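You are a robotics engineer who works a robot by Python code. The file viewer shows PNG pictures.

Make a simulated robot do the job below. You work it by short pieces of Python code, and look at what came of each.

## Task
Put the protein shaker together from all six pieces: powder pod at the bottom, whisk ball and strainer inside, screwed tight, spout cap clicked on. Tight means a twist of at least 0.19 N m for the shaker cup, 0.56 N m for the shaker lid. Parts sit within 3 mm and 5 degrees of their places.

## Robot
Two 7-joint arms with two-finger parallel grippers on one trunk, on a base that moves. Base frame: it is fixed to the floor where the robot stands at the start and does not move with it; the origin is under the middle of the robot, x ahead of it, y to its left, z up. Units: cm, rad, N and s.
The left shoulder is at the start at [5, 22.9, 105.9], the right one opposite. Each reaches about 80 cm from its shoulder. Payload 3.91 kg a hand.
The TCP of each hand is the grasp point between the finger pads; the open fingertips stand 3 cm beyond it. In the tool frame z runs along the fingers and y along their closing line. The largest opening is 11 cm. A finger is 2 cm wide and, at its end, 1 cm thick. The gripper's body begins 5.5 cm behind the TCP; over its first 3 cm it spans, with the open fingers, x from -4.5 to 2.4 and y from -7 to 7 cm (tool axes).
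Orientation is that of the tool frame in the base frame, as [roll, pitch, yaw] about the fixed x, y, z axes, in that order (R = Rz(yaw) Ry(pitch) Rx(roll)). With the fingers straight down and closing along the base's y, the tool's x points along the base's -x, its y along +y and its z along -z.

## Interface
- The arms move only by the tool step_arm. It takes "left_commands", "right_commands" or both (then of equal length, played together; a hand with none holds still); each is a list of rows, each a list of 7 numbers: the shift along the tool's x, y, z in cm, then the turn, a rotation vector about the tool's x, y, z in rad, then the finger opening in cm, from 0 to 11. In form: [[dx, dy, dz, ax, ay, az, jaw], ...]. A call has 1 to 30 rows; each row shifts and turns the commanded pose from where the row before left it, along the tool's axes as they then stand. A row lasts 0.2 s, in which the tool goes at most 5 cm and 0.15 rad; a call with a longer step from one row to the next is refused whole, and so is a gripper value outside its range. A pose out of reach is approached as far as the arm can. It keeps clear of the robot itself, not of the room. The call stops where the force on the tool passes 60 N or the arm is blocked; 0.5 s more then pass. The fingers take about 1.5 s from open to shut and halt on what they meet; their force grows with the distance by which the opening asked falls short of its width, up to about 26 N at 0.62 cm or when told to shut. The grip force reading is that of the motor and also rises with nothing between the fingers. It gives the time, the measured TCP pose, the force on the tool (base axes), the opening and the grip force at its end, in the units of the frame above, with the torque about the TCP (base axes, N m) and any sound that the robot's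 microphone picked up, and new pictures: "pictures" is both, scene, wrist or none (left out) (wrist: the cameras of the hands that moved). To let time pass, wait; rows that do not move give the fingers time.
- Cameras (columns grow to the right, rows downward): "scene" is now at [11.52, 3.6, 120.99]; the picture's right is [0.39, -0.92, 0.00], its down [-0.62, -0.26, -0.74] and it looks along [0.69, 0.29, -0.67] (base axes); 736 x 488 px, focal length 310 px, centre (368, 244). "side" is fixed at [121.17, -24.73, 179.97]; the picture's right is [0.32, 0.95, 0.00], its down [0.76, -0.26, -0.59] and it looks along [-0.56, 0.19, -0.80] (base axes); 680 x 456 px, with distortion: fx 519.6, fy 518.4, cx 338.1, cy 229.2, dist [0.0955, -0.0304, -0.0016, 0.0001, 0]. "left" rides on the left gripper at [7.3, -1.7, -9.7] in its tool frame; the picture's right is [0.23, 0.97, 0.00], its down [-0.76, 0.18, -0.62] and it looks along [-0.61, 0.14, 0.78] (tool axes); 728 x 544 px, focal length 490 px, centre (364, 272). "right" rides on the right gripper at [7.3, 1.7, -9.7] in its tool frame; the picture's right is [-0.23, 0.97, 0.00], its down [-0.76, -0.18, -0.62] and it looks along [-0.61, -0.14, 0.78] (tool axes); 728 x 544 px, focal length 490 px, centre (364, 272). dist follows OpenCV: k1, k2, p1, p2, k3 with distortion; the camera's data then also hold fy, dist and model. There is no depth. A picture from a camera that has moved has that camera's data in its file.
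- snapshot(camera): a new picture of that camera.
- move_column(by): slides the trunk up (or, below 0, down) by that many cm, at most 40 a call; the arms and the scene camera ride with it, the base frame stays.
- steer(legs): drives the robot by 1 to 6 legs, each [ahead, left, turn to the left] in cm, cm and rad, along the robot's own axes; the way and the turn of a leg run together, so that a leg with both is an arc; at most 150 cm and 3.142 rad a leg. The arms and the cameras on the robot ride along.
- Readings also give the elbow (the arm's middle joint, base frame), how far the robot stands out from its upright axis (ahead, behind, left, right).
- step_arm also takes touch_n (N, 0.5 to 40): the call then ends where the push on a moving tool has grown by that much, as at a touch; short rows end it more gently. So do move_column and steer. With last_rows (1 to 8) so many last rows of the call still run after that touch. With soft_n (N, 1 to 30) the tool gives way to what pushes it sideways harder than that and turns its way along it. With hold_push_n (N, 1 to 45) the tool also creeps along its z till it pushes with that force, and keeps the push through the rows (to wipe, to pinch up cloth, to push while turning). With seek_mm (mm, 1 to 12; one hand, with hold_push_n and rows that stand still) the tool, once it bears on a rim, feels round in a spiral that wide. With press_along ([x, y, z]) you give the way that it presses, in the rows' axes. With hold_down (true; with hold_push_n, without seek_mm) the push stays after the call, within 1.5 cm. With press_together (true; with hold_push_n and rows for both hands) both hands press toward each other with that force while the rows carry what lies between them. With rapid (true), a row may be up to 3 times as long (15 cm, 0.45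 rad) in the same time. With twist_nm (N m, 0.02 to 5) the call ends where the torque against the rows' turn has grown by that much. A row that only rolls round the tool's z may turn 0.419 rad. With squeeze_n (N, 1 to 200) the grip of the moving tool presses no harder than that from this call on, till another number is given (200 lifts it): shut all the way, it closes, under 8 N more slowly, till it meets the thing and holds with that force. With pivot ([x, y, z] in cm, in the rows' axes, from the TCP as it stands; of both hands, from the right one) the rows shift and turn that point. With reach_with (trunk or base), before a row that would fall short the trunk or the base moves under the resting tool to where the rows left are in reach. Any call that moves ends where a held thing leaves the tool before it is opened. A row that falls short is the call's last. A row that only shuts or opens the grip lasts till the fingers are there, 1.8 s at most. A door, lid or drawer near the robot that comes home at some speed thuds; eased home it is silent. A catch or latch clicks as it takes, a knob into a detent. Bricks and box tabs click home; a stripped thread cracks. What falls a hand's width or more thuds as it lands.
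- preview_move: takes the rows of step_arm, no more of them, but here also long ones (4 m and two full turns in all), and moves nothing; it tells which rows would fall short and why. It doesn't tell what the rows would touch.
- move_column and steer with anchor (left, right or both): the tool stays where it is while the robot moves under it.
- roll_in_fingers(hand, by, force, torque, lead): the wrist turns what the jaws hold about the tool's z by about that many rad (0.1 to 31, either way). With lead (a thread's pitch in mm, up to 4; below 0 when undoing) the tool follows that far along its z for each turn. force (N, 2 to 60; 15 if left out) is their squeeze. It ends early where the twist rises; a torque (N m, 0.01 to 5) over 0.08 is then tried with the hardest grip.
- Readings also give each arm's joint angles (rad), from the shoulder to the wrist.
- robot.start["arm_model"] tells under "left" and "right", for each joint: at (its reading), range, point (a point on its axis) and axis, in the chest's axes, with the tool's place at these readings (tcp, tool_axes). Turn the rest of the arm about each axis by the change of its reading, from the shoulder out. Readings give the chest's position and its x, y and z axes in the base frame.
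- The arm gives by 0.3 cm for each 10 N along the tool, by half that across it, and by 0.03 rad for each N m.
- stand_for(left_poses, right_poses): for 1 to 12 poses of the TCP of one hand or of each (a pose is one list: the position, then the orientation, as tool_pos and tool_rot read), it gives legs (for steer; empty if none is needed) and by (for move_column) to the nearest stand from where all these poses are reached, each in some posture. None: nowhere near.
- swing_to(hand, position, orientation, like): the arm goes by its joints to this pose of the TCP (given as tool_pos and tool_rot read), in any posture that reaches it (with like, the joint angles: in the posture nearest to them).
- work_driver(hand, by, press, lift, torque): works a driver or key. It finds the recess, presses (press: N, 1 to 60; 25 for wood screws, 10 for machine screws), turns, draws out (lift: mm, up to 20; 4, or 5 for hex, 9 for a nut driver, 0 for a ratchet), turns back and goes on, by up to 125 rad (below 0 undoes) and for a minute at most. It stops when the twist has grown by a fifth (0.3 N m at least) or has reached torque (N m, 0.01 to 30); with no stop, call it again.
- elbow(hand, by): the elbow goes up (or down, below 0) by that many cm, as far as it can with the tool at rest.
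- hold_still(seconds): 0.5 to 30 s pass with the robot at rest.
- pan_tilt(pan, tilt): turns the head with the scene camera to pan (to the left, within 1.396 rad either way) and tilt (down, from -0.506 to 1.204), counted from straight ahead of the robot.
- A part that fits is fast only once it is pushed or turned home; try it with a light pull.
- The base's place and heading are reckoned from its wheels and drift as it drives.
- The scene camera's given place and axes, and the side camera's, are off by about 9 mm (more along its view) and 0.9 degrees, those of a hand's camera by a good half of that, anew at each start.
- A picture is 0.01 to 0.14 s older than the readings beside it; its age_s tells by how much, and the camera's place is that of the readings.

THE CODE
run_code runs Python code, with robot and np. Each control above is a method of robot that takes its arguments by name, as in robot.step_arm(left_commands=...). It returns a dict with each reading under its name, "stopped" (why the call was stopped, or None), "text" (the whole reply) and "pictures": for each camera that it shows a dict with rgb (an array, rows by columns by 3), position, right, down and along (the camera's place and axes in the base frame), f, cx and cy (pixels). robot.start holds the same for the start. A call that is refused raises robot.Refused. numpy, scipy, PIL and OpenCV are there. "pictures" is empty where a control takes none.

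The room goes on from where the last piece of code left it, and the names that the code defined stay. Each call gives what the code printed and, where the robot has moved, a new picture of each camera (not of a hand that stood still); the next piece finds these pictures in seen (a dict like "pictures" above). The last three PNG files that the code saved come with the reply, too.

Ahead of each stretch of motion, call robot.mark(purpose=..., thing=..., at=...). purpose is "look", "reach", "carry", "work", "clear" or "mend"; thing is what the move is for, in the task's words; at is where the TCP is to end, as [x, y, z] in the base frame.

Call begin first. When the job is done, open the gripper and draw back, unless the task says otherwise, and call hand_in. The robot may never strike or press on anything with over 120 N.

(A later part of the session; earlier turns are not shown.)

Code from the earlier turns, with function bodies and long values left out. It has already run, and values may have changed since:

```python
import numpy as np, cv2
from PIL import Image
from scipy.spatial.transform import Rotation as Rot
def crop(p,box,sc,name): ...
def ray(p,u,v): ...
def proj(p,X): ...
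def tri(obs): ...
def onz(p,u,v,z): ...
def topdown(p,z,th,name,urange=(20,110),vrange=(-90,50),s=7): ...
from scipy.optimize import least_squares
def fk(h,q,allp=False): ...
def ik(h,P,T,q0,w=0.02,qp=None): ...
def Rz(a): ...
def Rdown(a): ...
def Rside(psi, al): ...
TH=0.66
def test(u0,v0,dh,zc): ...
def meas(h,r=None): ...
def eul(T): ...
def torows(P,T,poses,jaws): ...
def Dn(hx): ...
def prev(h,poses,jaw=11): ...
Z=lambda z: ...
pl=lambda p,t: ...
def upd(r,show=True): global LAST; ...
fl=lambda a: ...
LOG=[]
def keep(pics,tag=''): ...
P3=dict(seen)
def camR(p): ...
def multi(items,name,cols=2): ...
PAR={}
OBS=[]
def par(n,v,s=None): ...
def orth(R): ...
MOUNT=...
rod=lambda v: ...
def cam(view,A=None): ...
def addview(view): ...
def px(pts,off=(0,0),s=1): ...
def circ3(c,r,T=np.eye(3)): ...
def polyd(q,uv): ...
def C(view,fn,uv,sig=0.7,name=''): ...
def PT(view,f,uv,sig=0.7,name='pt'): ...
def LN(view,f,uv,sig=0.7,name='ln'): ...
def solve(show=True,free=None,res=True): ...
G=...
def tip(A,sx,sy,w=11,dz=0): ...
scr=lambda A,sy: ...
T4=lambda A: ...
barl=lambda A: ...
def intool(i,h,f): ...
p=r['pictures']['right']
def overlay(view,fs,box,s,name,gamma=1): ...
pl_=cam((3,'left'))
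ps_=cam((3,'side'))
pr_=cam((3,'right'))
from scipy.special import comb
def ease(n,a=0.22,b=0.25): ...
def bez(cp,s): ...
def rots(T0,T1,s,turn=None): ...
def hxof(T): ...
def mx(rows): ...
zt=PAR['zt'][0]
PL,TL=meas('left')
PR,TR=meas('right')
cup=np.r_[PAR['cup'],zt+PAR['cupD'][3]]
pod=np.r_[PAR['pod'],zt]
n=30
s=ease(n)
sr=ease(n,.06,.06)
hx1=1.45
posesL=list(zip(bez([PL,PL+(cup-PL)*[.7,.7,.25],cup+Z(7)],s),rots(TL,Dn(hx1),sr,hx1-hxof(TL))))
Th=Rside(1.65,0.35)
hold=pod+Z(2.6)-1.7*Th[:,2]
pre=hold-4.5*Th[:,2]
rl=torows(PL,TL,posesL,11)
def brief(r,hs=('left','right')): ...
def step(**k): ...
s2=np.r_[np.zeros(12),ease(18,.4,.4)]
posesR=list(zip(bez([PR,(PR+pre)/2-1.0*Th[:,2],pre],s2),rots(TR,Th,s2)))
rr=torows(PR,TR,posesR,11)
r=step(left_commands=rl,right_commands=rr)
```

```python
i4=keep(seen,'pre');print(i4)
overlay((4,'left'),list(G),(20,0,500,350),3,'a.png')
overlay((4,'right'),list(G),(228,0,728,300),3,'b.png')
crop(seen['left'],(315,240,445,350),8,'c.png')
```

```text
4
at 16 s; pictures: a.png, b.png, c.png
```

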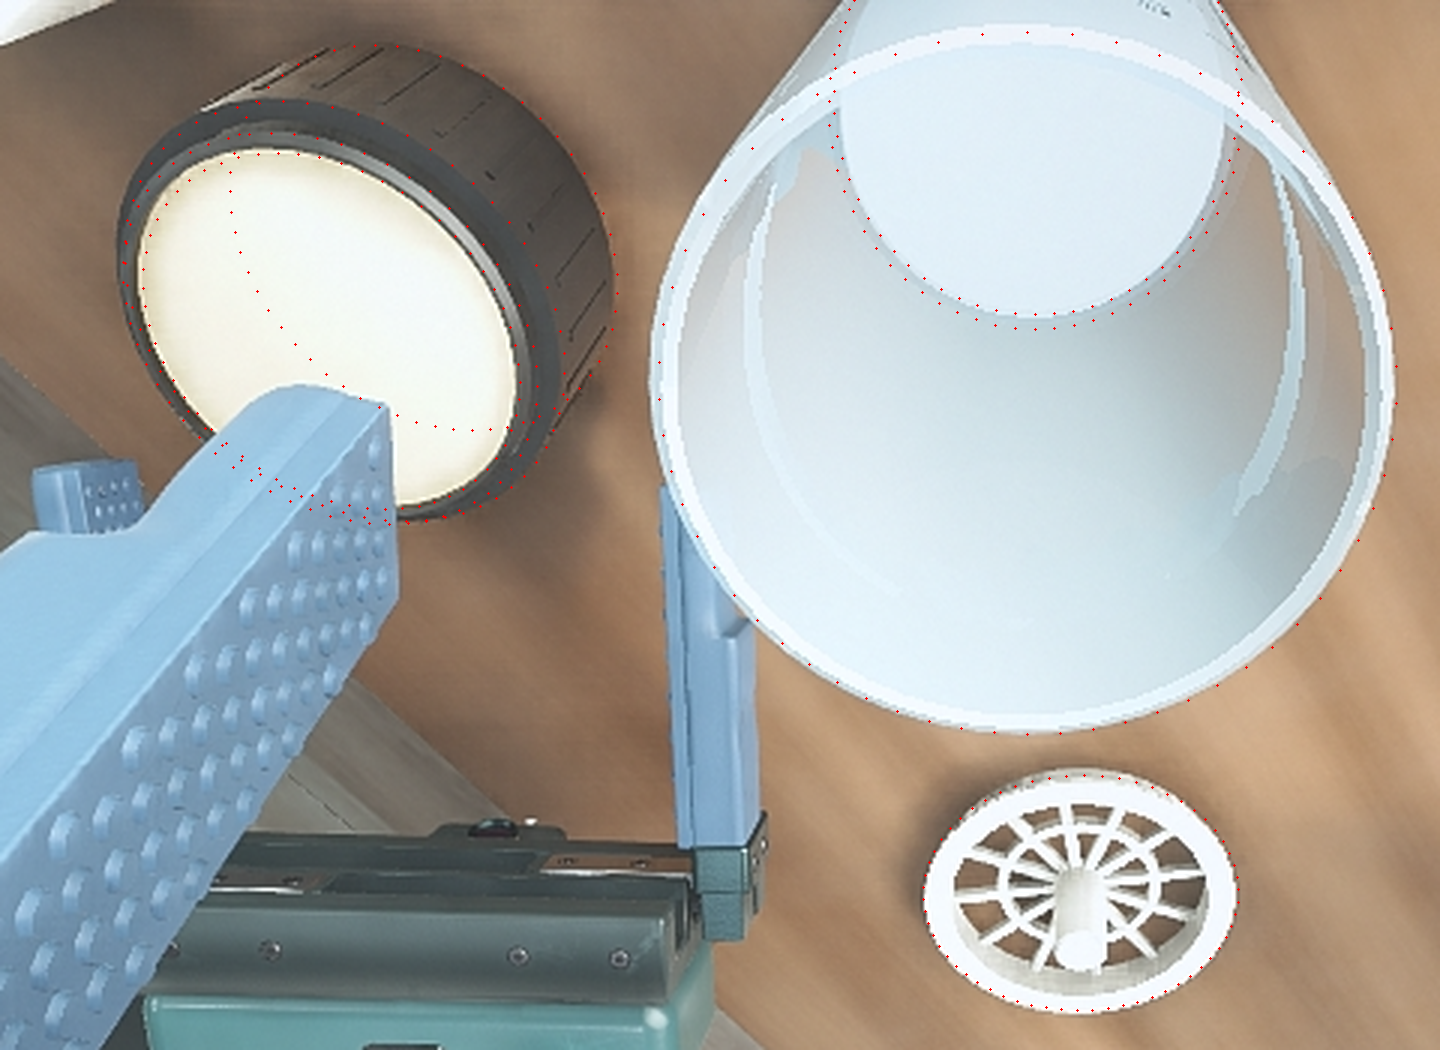

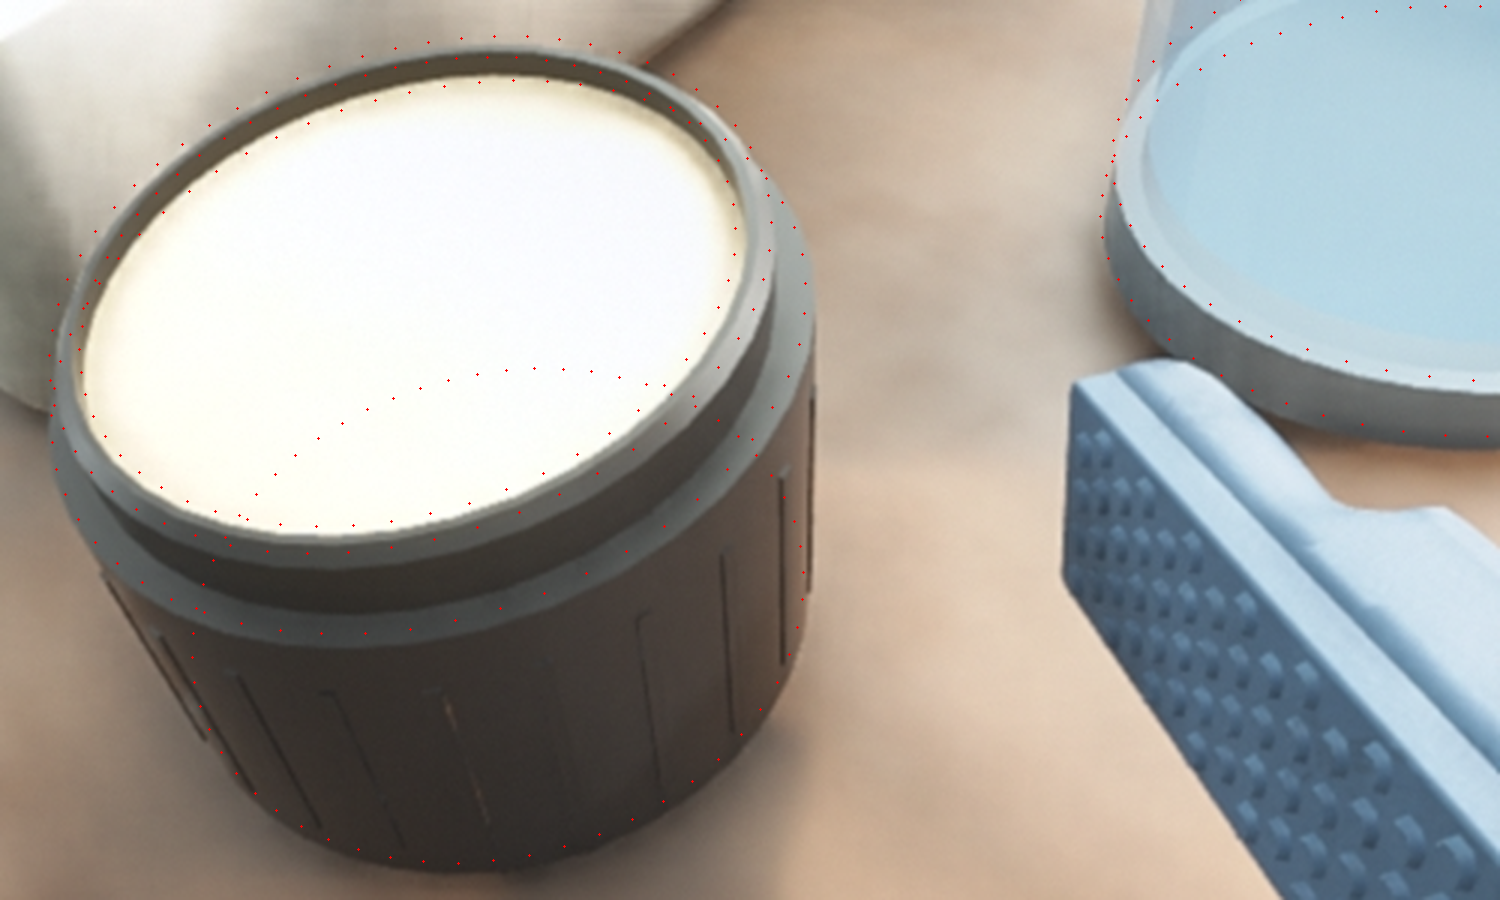

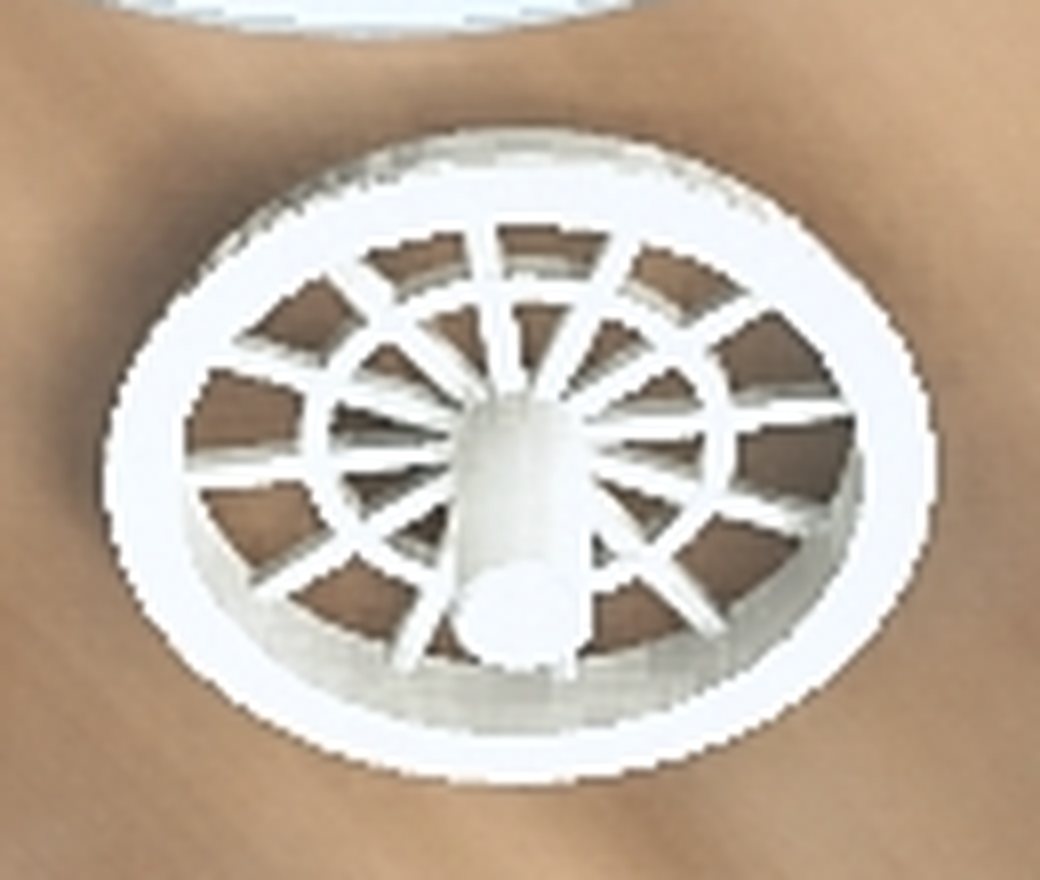

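```python
par('cupI',4.0);par('post',[.65,2.7]);par('strB',3.9)
G['cupin']=lambda A:([*A['cup'],A['zt'][0]+A['cupD'][3]],A['cupI'][0]);G['post']=lambda A:([*A['str'],A['zt'][0]+A['post'][1]],A['post'][0]);G['strbot']=lambda A:([*A['str'],A['zt'][0]],A['strB'][0])
v=(4,'left');o=((20,0),3)
C(v,'cuptop',px([(649,370),(672,245),(740,140),(850,62),(1030,23),(1180,55),(1310,150),(1375,265),(1395,390),(1360,535),(1270,648),(1150,714),(1030,735),(890,708),(770,635),(680,515)],*o))
C(v,'cupin',px([(666,370),(1030,43),(1378,380),(800,120),(1250,122)],*o))
C(v,'podbot',px([(370,41),(450,57),(530,107),(590,185),(614,280)],*o))
C(v,'podsh',px([(116,250),(135,170),(190,115),(270,99),(360,120),(450,180),(520,265),(560,370),(530,460),(440,519)],*o))
o=((315,240),8)
C(v,'strtop',px([(103,475),(135,355),(210,275),(520,163),(860,305),(937,460),(890,610),(750,735),(520,785),(300,735),(160,620)],*o))
C(v,'post',px([(452,615),(520,563),(590,612),(520,667)],*o));C(v,'strbot',px([(420,140),(520,126),(630,140)],*o))
v=(4,'right');o=((228,0),3)
C(v,'podneck',px([(56,370),(85,265),(170,162),(300,85),(490,44),(640,68),(735,140),(775,250),(735,370),(620,478),(480,545),(330,569),(190,545),(95,475)],*o))
C(v,'podsh',px([(75,525),(180,615),(330,647),(500,622),(650,552),(760,455),(815,320)],*o))
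C(v,'podbot',px([(280,820),(370,862),(470,872),(590,845),(700,785),(780,700)],*o))
C(v,'cupbot',px([(1110,265),(1150,332),(1300,423),(1400,445),(1490,449)],*o));C(v,'cupsk',px([(1115,180),(1150,262),(1230,330),(1340,375),(1480,393)],*o))
OBS[:]=[(a,b,c,1.2 if b=='powder' else d) for a,b,c,d in OBS]
solve();print(PAR['n_4_left'],PAR['n_4_right'])
```

```text
cost 150.2 n 509
m_left [ 0.309 -0.267  0.585 -0.004 -0.004  0.001] +- [0.018 0.046 0.083 0.001 0.001 0.001]
m_right [-0.341 -0.202  0.816 -0.008  0.001  0.001] +- [0.019 0.046 0.081 0.002 0.001 0.001]
m_scene [ 0.761  0.228  1.874 -0.021  0.013 -0.004] +- [0.128 0.132 0.133 0.003 0.002 0.002]
m_side [ 0.094 -0.362 -0.721  0.003 -0.001 -0.016] +- [0.372 0.377 0.376 0.003 0.003 0.002]
drift [-0.42   0.438  0.005] +- [0.155 0.203 0.002]
zt [75.186] +- [0.062]
pod [65.336  1.587] +- [0.035 0.044]
cup [77.553  5.602] +- [0.043 0.044]
str [ 80.948 -14.073] +- [0.06  0.075]
lid [49.217 55.504] +- [0.103 0.151]
spout [49.184 55.404] +- [0.114 0.191]
cap [38.289 52.09 ] +- [0.119 0.154]
ball [32.487 46.119 77.442] +- [0.136 0.223 0.185]
podD [3.891 4.357 3.557 5.047 3.243 5.022] +- [0.013 0.026 0.014 0.028 0.018 0.036]
cupD [ 3.937  0.82   4.248 14.768] +- [0.02  0.019 0.015 0.047]
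strD [4.3   0.816] +- [0.019 0.06 ]
lidD [4.717 1.702 1.359 3.706] +- [0.029 0.045 0.03  0.105]
capD [1.816 1.494] +- [0.027 0.062]
fin [0.126 0.99  2.965] +- [0.028 0.01  0.063]
scr [ 2.346  2.545 -6.541] +- [0.035 0.022 0.079]
bar [ 2.025 -5.455] +- [0.584 0.404]
cupI [4.055] +- [0.018]
post [0.694 2.64 ] +- [0.032 0.082]
strB [4.059] +- [0.064]
[((3, 'right'), 'powder', 1.7), ((3, 'left'), 'strtop', 1.6), (('tool', 'right'), 'ln', 1.5), ((4, 'left'), 'podsh', 1.7)]
[ 0.051 -0.024  0.098  0.001  0.     0.   ] [-0.015 -0.067 -0.03  -0.001  0.001 -0.002]
at 16 s; pictures: none, as the robot has not moved
```

```python
def best(h,i):
    # tool pose from the tool reading and the hand camera's reading together
    P,T=LOG[i]['L' if h=='left' else 'R']
    if h in LOG[i]['pics']:
        p=LOG[i]['pics'][h];T2=orth(camR(p))@MOUNT[h][1].T;T=orth(T+T2);P=(P+p['position']-T@MOUNT[h][0])/2
    return P,T
zt=PAR['zt'][0];cup=np.r_[PAR['cup'],zt+PAR['cupD'][3]];pod=np.r_[PAR['pod'],zt]
PL,TL=best('left',4);PR,TR=best('right',4);print(PL,eul(TL),PR,eul(TR))
hold=pod+Z(2.65)-1.7*Th[:,2];gc=cup+Z(-0.7);hx2=1.75
n=8;s=ease(n,.35,.5);jl=list(np.linspace(11,9.7,n));jr=list(np.linspace(11,9,n))
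rl=torows(PL,TL,list(zip(bez([PL,gc+Z(4),gc],s),rots(TL,Dn(hx2),s))),jl)+[[0]*7]
rr=torows(PR,TR,list(zip(bez([PR,hold],s),rots(TR,Th,s))),jr)+[[0]*7]
print(mx(rl),mx(rr))
robot.mark(purpose='reach',thing='shaker cup and powder pod',at=fl(gc))
r=step(left_commands=rl,right_commands=rr);print(gc,hold)
```

```text
[77.441  5.422 96.936] [-3.135  0.003  1.45 ] [65.688 -4.323 79.912] [-3.133 -1.22   1.644]
(9, np.float64(1.67), np.float64(0.065)) (9, np.float64(0.99), np.float64(0.001))
t 18.6 stopped: None
left [77.71  5.64 89.2 ] [ 3.14  -0.001  1.75 ] [ 0.3  0.  -0.5] [ 0.01 -0.02  0.  ] 8.39 25.8 [ 2.068  0.012 -2.243  1.328 -0.866  1.143  2.274]
right [65.39 -0.05 78.44] [ 3.131 -1.222  1.663] [-0.9  0.1 -0.5] [-0.04  0.01  0.02] 7.68 25.4 [ 0.11   0.571 -0.674  2.142 -2.1    0.677 -0.538]
["left joints allow a turn about the tool's z of: [5.411, -0.873]", "right joints allow a turn about the tool's z of: [2.618, -3.491]", 'chest position: [32.84, -15.75, 105.82]']
[77.553  5.602 89.254] [65.462 -0.005 78.419]
at 19 s; pictures: scene, right, left, side
```

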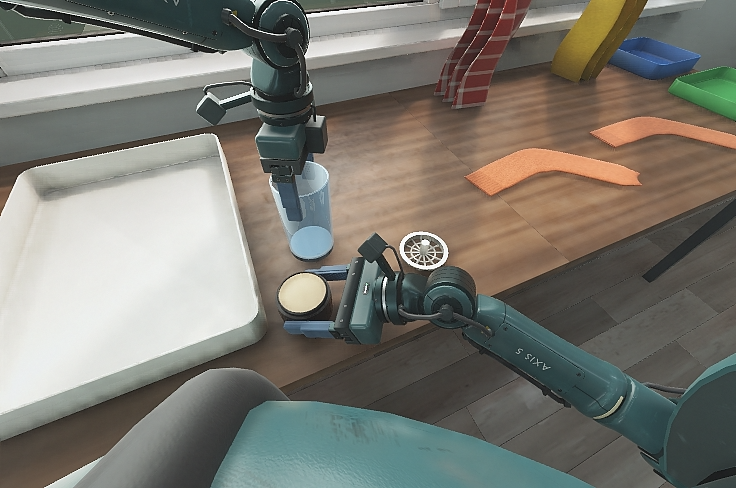

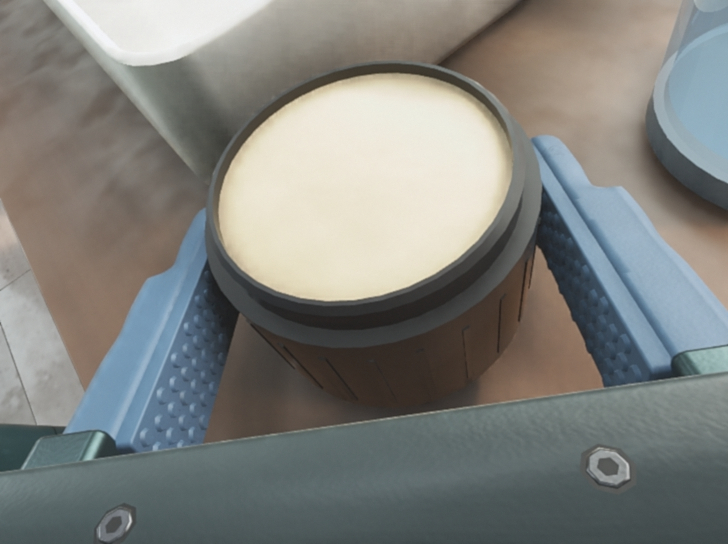

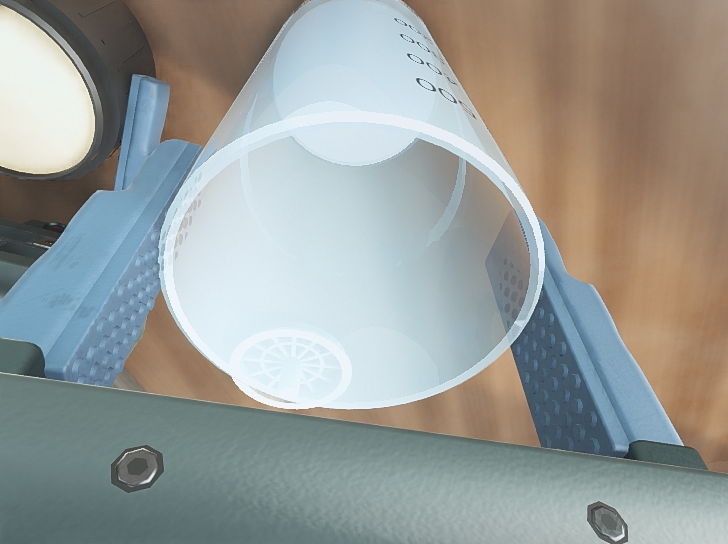

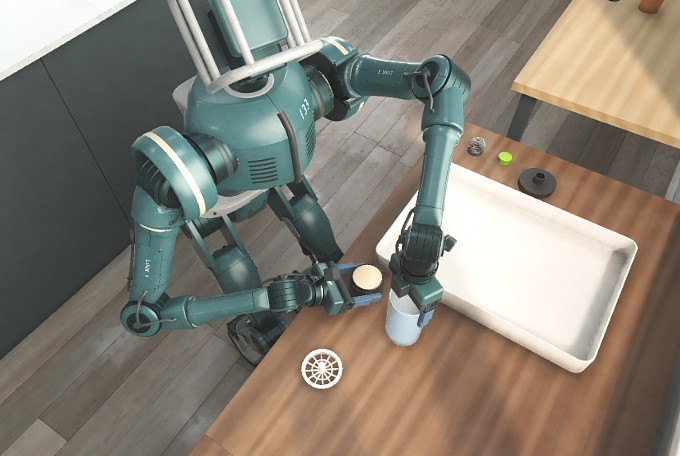

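```python
i5=keep(seen,'gripped');print(i5,best('left',5),best('right',5)[0])
overlay((5,'left'),['cuptop','cupin','cupsk','podsh','podbot'],(130,0,570,430),3,'a.png',1.8)
overlay((5,'right'),['podsh','podneck','podbot','cupbot','cupsk'],(180,40,728,420),2.6,'b.png')
```

```text
5 (array([77.698,  5.637, 89.23 ]), array([[-0.178,  0.984,  0.003],
       [ 0.984,  0.178,  0.001],
       [ 0.001,  0.003, -1.   ]])) [65.395 -0.056 78.465]
at 19 s; pictures: a.png, b.png
```

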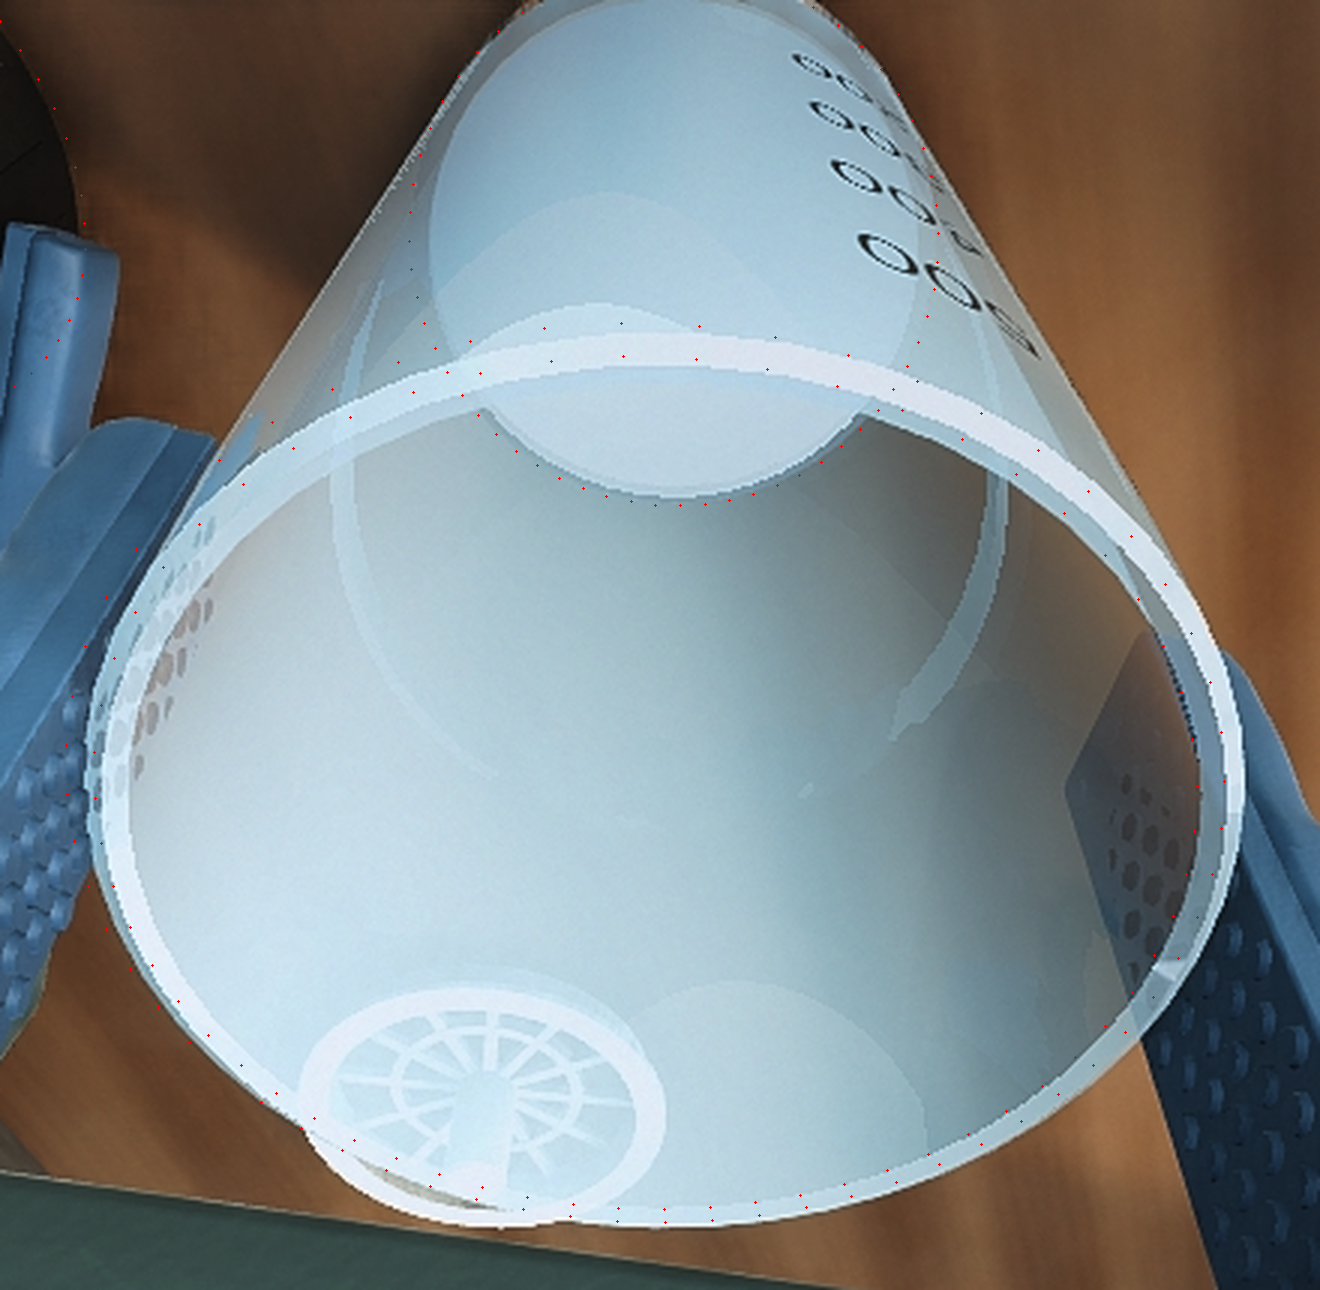

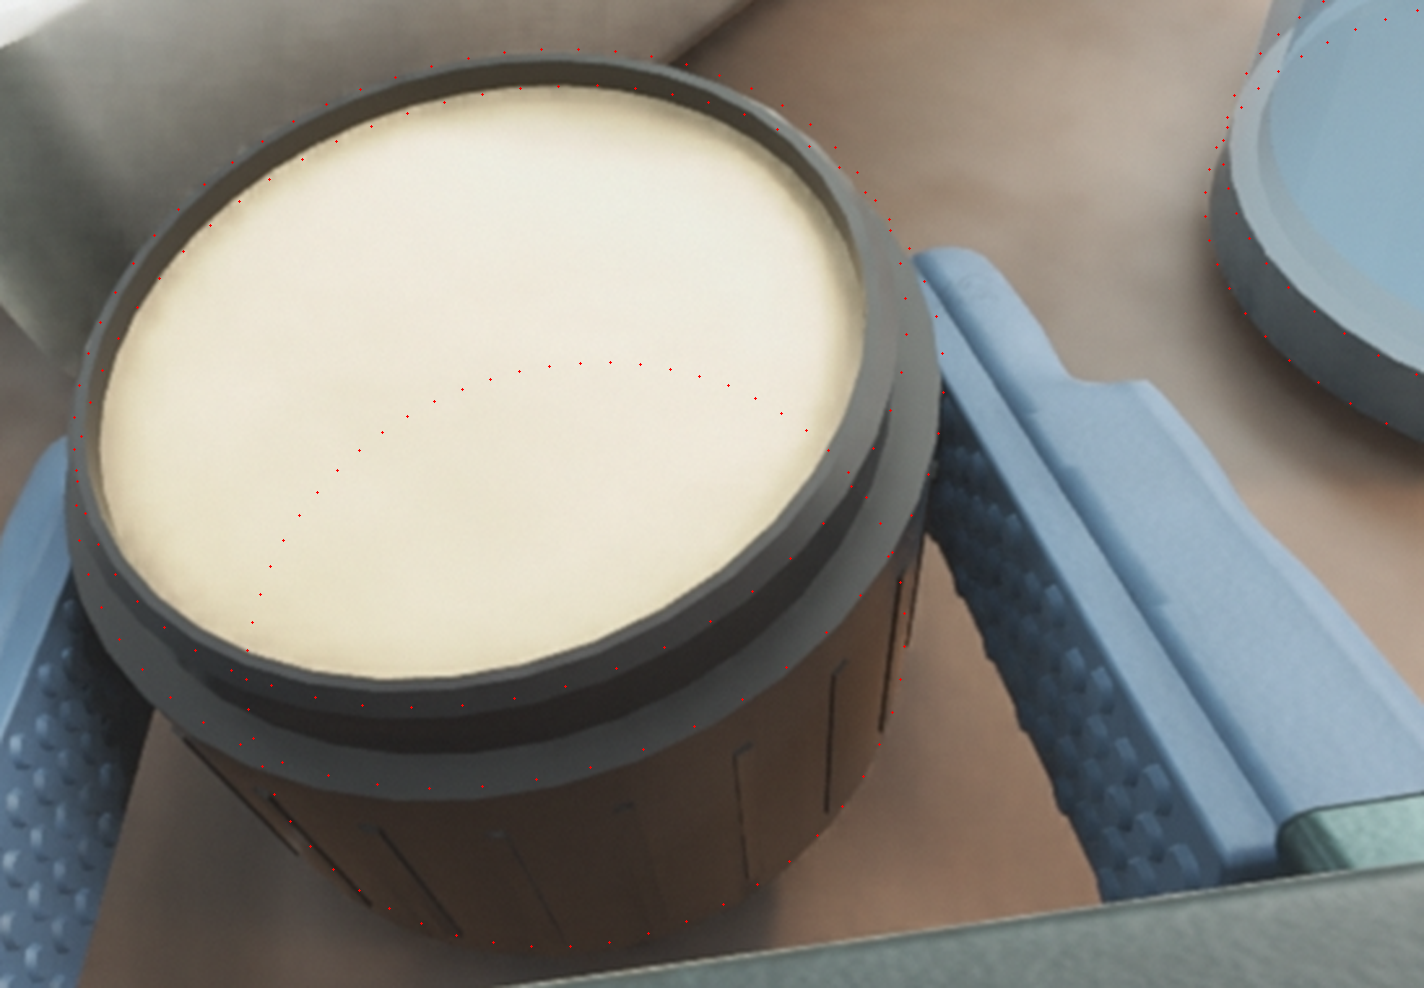

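```python
par('cupF',[3.7,1.1]);G['cupfl']=lambda A:([*A['cup'],A['zt'][0]+A['cupF'][1]],A['cupF'][0])
C((4,'left'),'cupfl',px([(841,120),(873,232),(950,299),(1035,318),(1130,291),(1200,217),(1225,130)],(20,0),3))
C((3,'left'),'cupfl',px([(360,700),(380,760),(430,815),(490,847),(550,853),(610,835),(650,790)],(60,40),4))
C((3,'right'),'cupfl',px([(900,152),(1000,85),(1120,58),(1230,80)],(150,0),3.5))
par('cupH',[0,0,-.7],[1,.02,1]);par('cupT',[0,0],.02)
def cupc(A,depth,r,H='cupH',Tn='cupT'):
    Q=rod([-A[Tn][1],A[Tn][0],0]);return (A[H]+Q[:,2]*depth,r,Q)
v=('tool','left');o=((130,0),3)
rim=px([(85,790),(110,645),(200,510),(350,402),(500,350),(680,331),(850,356),(1020,435),(1150,545),(1225,670),(1245,790),(1215,930),(1120,1060),(980,1155),(820,1212),(660,1229),(240,1085),(140,970)],*o)
flo=px([(429,240),(455,125),(540,30),(850,60),(915,200),(530,452),(600,486),(680,497),(770,478),(840,435)],*o)
C(v,lambda A:cupc(A,0,A['cupD'][2]),rim,1,'rimH');C(v,lambda A:cupc(A,A['cupD'][3]-A['cupF'][1],A['cupF'][0]),flo,1,'floH')
par('pod2',PAR['pod'])
def at(k,base,new): return lambda A:G[k]({**{n:A[n] for n in ('zt','podD','cupD','cupI','cupF','strD','lidD','capD','post','strB')},base:A[new]})
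v=(5,'right');o=((180,40),2.6)
C(v,at('podneck','pod','pod2'),px([(85,365),(150,250),(270,140),(400,78),(550,53),(680,68),(790,125),(865,215),(897,340),(860,480),(750,600),(600,685),(430,718),(280,697),(165,635)],*o),1,'neck2')
C(v,at('podsh','pod','pod2'),px([(66,500),(95,630),(190,735),(310,787),(440,801),(600,778),(750,705),(870,590),(932,460)],*o),1,'sh2')
C(v,at('podbot','pod','pod2'),px([(400,915),(480,945),(570,952),(700,920),(800,850),(870,765)],*o),1,'bot2')
solve(['m_left','m_right','zt','pod','pod2','podD','cupD','cupH','cupT','cupF','str','cup'])
PR,TR=best('right',5);print('pod in right tool',TR.T@(np.r_[PAR['pod2'],PAR['zt'][0]+2.65]-PR))
```

```text
cost 186.4 n 585
m_left [ 0.317 -0.275  0.598 -0.004 -0.005  0.001] +- [0.017 0.044 0.081 0.001 0.001 0.001]
m_right [-0.355 -0.232  0.824 -0.011  0.002  0.001] +- [0.017 0.045 0.079 0.002 0.001 0.001]
zt [75.177] +- [0.057]
pod [65.338  1.576] +- [0.034 0.043]
cup [77.56   5.591] +- [0.042 0.044]
str [ 80.946 -14.099] +- [0.058 0.074]
podD [3.901 4.353 3.541 5.024 3.24  5.003] +- [0.012 0.025 0.012 0.026 0.018 0.035]
cupD [ 3.953  0.813  4.25  14.758] +- [0.02  0.019 0.014 0.044]
cupF [3.647 1.099] +- [0.017 0.041]
cupH [-0.007 -0.002 -0.76 ] +- [0.032 0.011 0.07 ]
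cupT [ 0.002 -0.013] +- [0.002 0.002]
pod2 [65.286  1.495] +- [0.064 0.084]
[((3, 'right'), 'powder', 1.7), ((3, 'left'), 'strtop', 1.7), (('tool', 'right'), 'ln', 1.5), ((4, 'left'), 'podsh', 1.7), ((5, 'right'), 'bot2', 1.4)]
pod in right tool [-0.07   0.015  1.68 ]
at 19 s; pictures: none, as the robot has not moved
```

```python
zt=PAR['zt'][0];pod=np.r_[PAR['pod2'],zt];PL,TL=best('left',5)
dB=PAR['cupH'][2]+PAR['cupD'][3]
tgt=pod+Z(PAR['podD'][3]+0.6+dB)
n=13;s=ease(n,.3,.45)
path=bez([PL,PL+Z(7.5),PL+Z(8),tgt+Z(2.5),tgt],s)
cl=[(round(np.linalg.norm((p-pod)[:2]),1),round(p[2]-dB-zt,1)) for p in path];print(np.array(cl).T)
assert all(h>5.55 or d>10.5 for d,h in cl)
rl=torows(PL,TL,list(zip(path,rots(TL,Dn(hx2),s))),0);print(mx(rl))
t=robot.preview_move(left_commands=rl+[[0,0,1,0,0,0,0]]+[[0,0,0,0,0,1.1,0]]*5)['text'];print(t)
if t.startswith('every'):
    robot.mark(purpose='carry',thing='shaker cup',at=fl(tgt-Z(1.0)))
    r=step(left_commands=rl);print(tgt)
```

```text
[[13.1 13.1 13.  12.6 11.2  9.   6.6  4.4  2.6  1.3  0.4  0.   0. ]
 [ 0.4  1.3  2.8  4.8  6.6  7.3  7.5  7.4  7.1  6.7  6.3  5.8  5.6]]
(13, np.float64(2.34), np.float64(0.0))
every row is in reach
t 21.5 stopped: None
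left [65.27  1.54 94.89] [ 3.14  -0.001  1.75 ] [-0.1 -0.8 -0.7] [ 0.    0.   -0.01] 8.39 26.6 [ 2.389  0.155 -2.175  1.881 -0.813  1.045  2.546]
right [65.39 -0.07 78.44] [ 3.131 -1.222  1.663] [ 0.4 -0.3  0. ] [ 0.02 -0.01 -0.02] 7.68 25.9 [ 0.11   0.571 -0.675  2.14  -2.098  0.675 -0.541]
["left joints allow a turn about the tool's z of: [5.76, -1.047]", 'chest position: [32.85, -15.74, 105.9]']
[65.286  1.495 94.799]
at 22 s; pictures: scene, left, side
```

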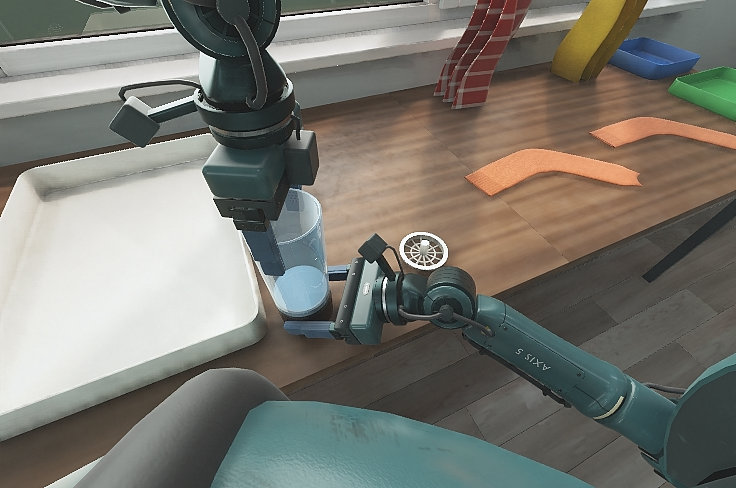

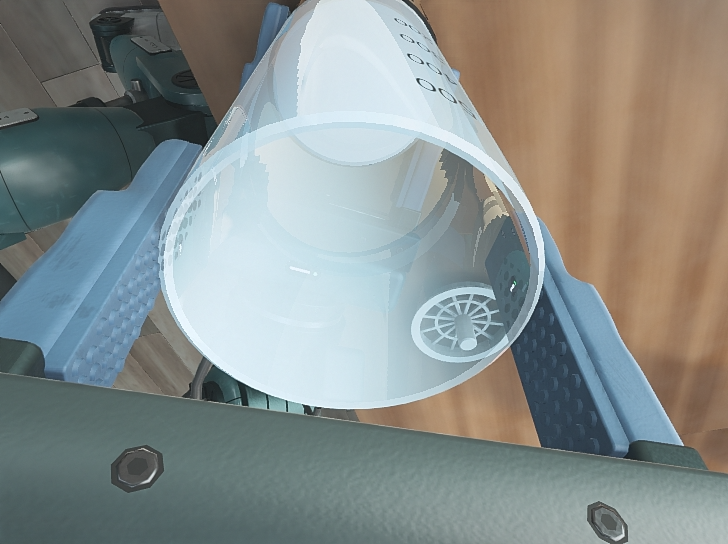

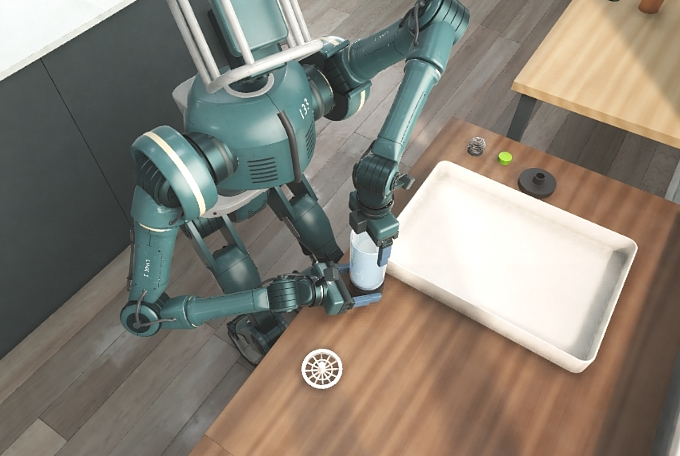

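```python
def grab(tag):
    pics=dict(seen)
    for c in ('left','right','scene','side'): pics[c]=robot.snapshot(camera=c)['pictures'][c]
    i=keep(pics,tag);print('log',i);return i
i=grab('hover')
zb=94.85-dB
overlay((i,'right'),[at('podsh','pod','pod2'),([*pod[:2],zb],PAR['cupD'][0]),([*pod[:2],zb+PAR['cupD'][1]],PAR['cupD'][0])],(150,0,600,420),3,'a.png')
```

```text
log 6
at 22 s; pictures: a.png
```

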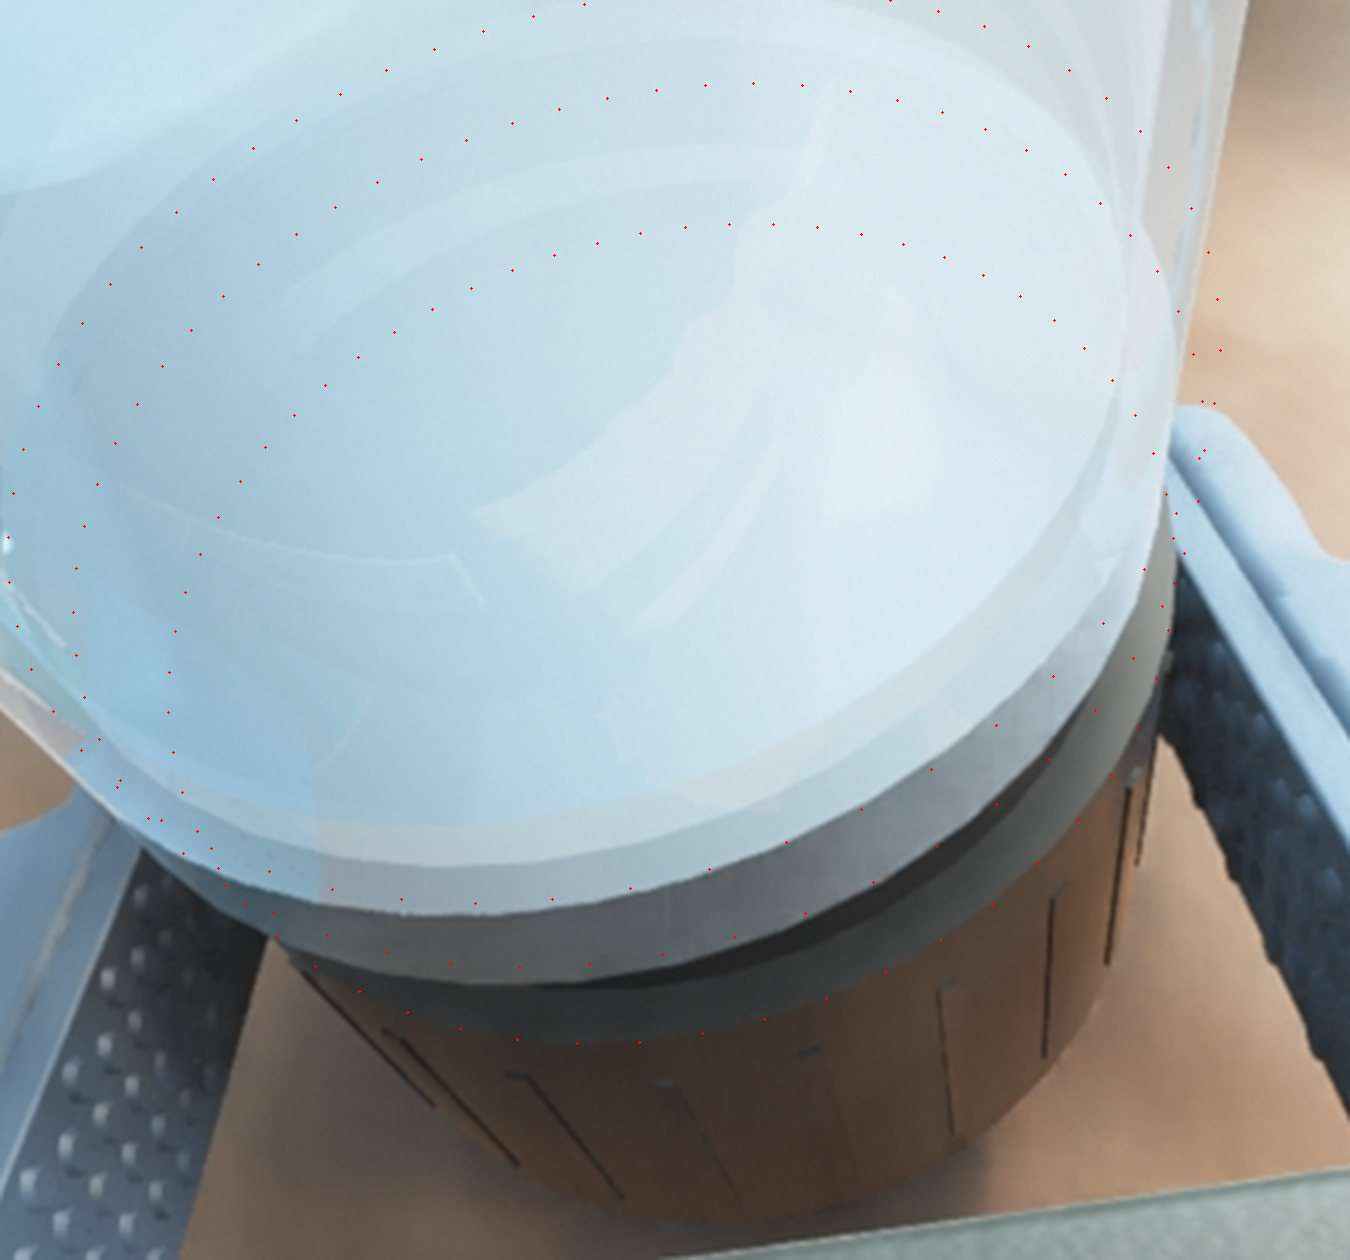

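```python
def fitc(items,x0,sig=None):
    # items: (view, fn(x)->circle, uv)
    cs={v:cam(v) for v,_,_ in items}
    f=lambda x:np.concatenate([polyd(proj(cs[v],circ3(*fn(x))),uv) for v,fn,uv in items]+([(x-np.array(x0))/np.array(sig)] if sig is not None else []))
    r=least_squares(f,x0,loss='soft_l1');print('fit',r.x,'rms',np.sqrt(np.mean(r.fun**2)).round(2),'sd',np.sqrt(np.diag(np.linalg.pinv(r.jac.T@r.jac))));return r.x
v=(6,'right');o=((150,0),3)
a=fitc([(v,lambda x:([x[0],x[1],zt+PAR['podD'][1]],PAR['podD'][0]),px([(410,1013),(580,1044),(765,1020),(940,941),(1077,820),(1157,678),(1176,580)],*o))],PAR['pod2'])
b1=px([(260,930),(370,970),(520,987),(660,972),(800,930),(950,838),(1070,715),(1135,610)],*o);b2=px([(215,875),(320,905),(460,915),(630,893),(790,843),(930,765),(1040,662),(1100,585)],*o)
for sz in (0.003,1):
    b=fitc([(v,lambda x:(x[:3],x[3]),b1),(v,lambda x:(x[:3]+Z(PAR['cupD'][1]),x[3]),b2)],[*pod[:2],zb,3.92],[5,5,sz,.02]);print(b[:2]-a,zb)
multi([(LOG[5]['pics']['left'],(260,0,460,190),3.5),(LOG[6]['pics']['left'],(260,0,460,190),3.5)],'b.png')
fs=[at('podsh','pod','pod2'),([*pod[:2],zb],3.92),([*pod[:2],zb+PAR['cupF'][1]],PAR['cupF'][0]),([*pod[:2],zb+PAR['cupD'][3]],PAR['cupD'][2])]
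overlay((6,'scene'),fs,(240,180,360,345),7,'a.png');overlay((6,'side'),fs,(335,215,400,315),10,'c.png')
```

```text
fit [65.29   1.497] rms 0.18 sd [0.013 0.011]
fit [65.117  1.377 80.852  3.906] rms 1.51 sd [0.014 0.028 0.003 0.024]
[-0.173 -0.12 ] 80.85181229226319
fit [65.11   1.4   80.808  3.91 ] rms 1.49 sd [0.019 0.053 0.083 0.023]
[-0.18  -0.096] 80.85181229226319
at 22 s; pictures: b.png, a.png, c.png
```

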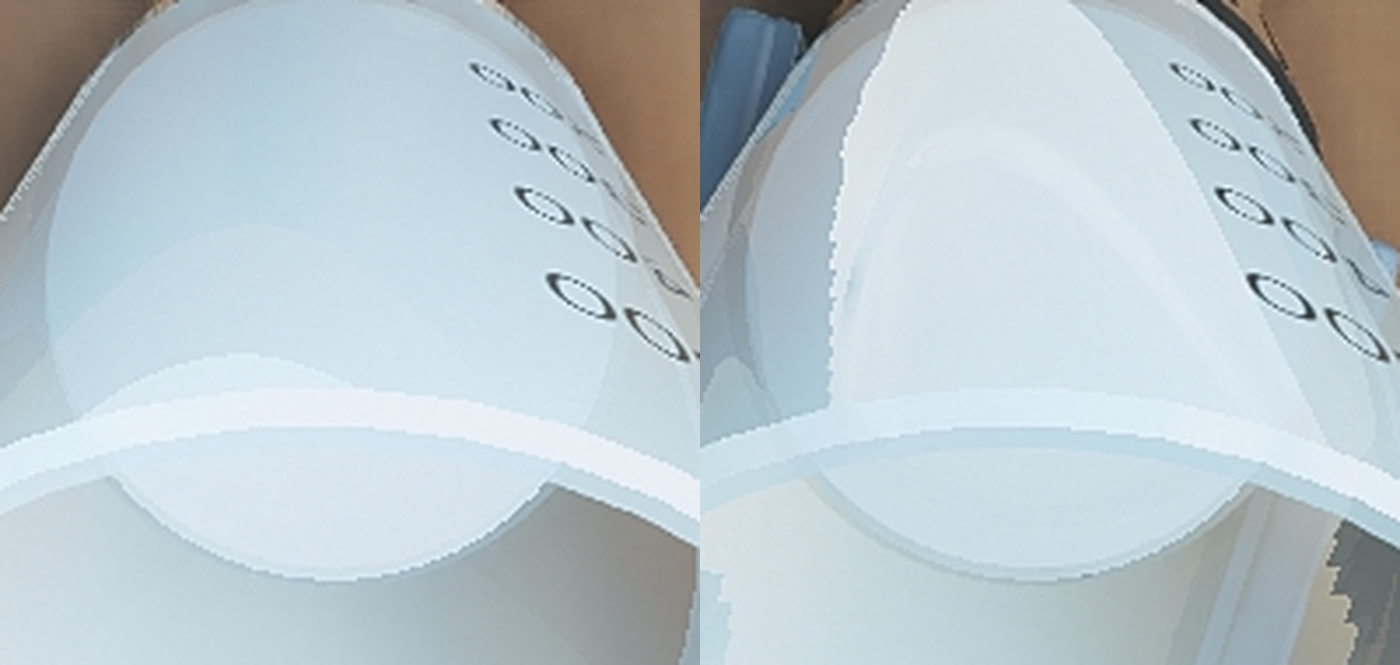

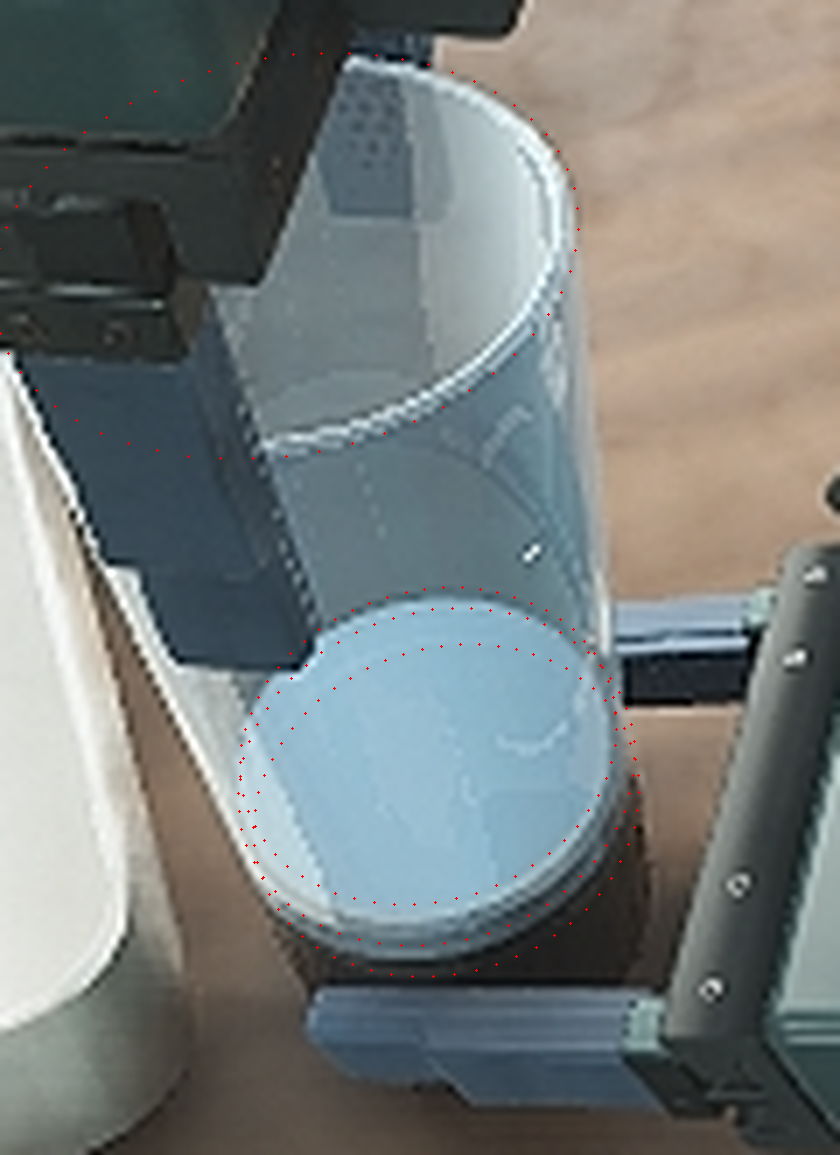

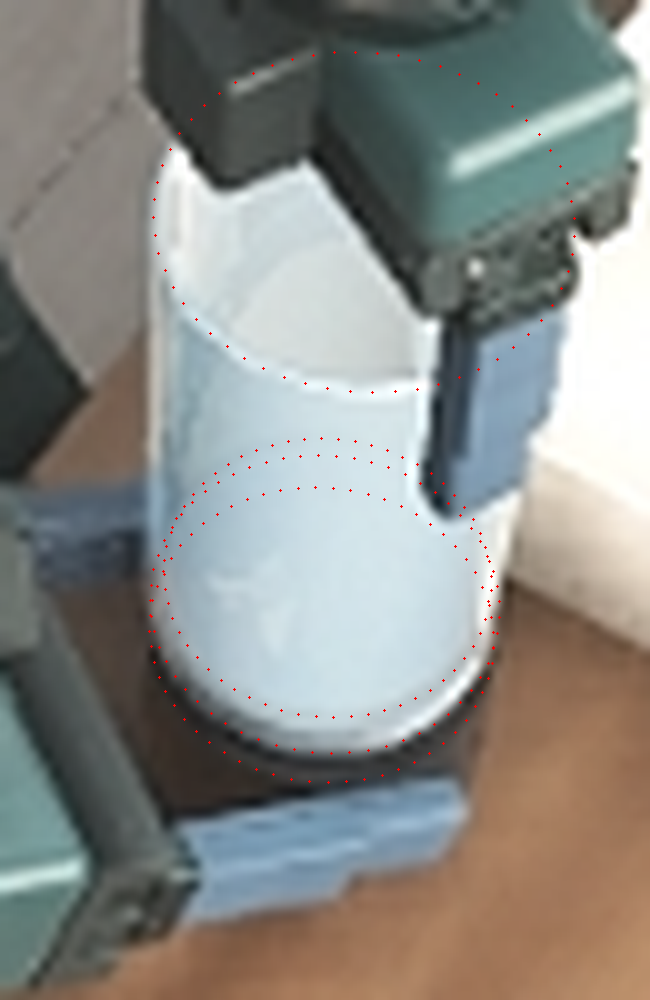

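```python
PL,TL=best('left',6);print(PL,eul(TL))
ax=np.array([PAR['cupT'][0],PAR['cupT'][1],1.]);ax/=np.linalg.norm(ax)
w=np.cross(ax,[0,0,1.]);T1=TL@rod(w)
mv=(T1-TL)@np.array([0,0,dB]);sh=np.array([0.175,0.10,0])-mv*[1,1,0];print(mv,sh)
poses=[(PL+sh*.6+Z(-.12),TL@rod(w*.6)),(PL+sh+Z(-.25),T1)]+[(PL+sh+Z(-.25-.13*k),T1) for k in range(1,11)]
r=step(left_commands=torows(PL,TL,poses,0),touch_n=4)
i=grab('set');print('foot z',best('left',i)[0][2]-dB,'neck top',zt+PAR['podD'][3],'shoulder',zt+PAR['podD'][1])
zb=best('left',i)[0][2]-dB
overlay((i,'right'),[at('podsh','pod','pod2'),([*pod[:2],zb],3.91),([*pod[:2],zb+PAR['cupD'][1]],3.91)],(150,0,600,420),3,'a.png')
```

```text
[65.279  1.537 94.805] [ 3.139 -0.001  1.75 ]
[0.18  0.01  0.002] [-0.005  0.09   0.   ]
t 23.7 stopped: stopped in row 8 (left hand): the force on the tool changed by as much as was asked; the commanded pose now lies on the row's line, as far along as the tool got
left [65.29  1.6  94.02] [ 3.129 -0.004  1.752] [ 0.4 -0.3  0.5] [ 0.1  -0.02  0.01] 8.39 25.0 [ 2.386  0.148 -2.185  1.892 -0.831  1.021  2.559]
right [65.39 -0.07 78.44] [ 3.131 -1.228  1.662] [0.1 0.4 1.1] [ 0.   -0.02 -0.02] 7.68 25.5 [ 0.108  0.572 -0.675  2.138 -2.093  0.67  -0.546]
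["left joints allow a turn about the tool's z of: [5.76, -1.047]", 'chest position: [32.84, -15.75, 105.9]', "stopped in row 8 (left hand): the force on the tool changed by as much as was asked; the commanded pose now lies on the row's line, as far along as the tool got"]
log 7
foot z 80.13232251288088 neck top 80.20064556531551 shoulder 79.53000235259243
at 24 s; pictures: scene, left, side, a.png
```

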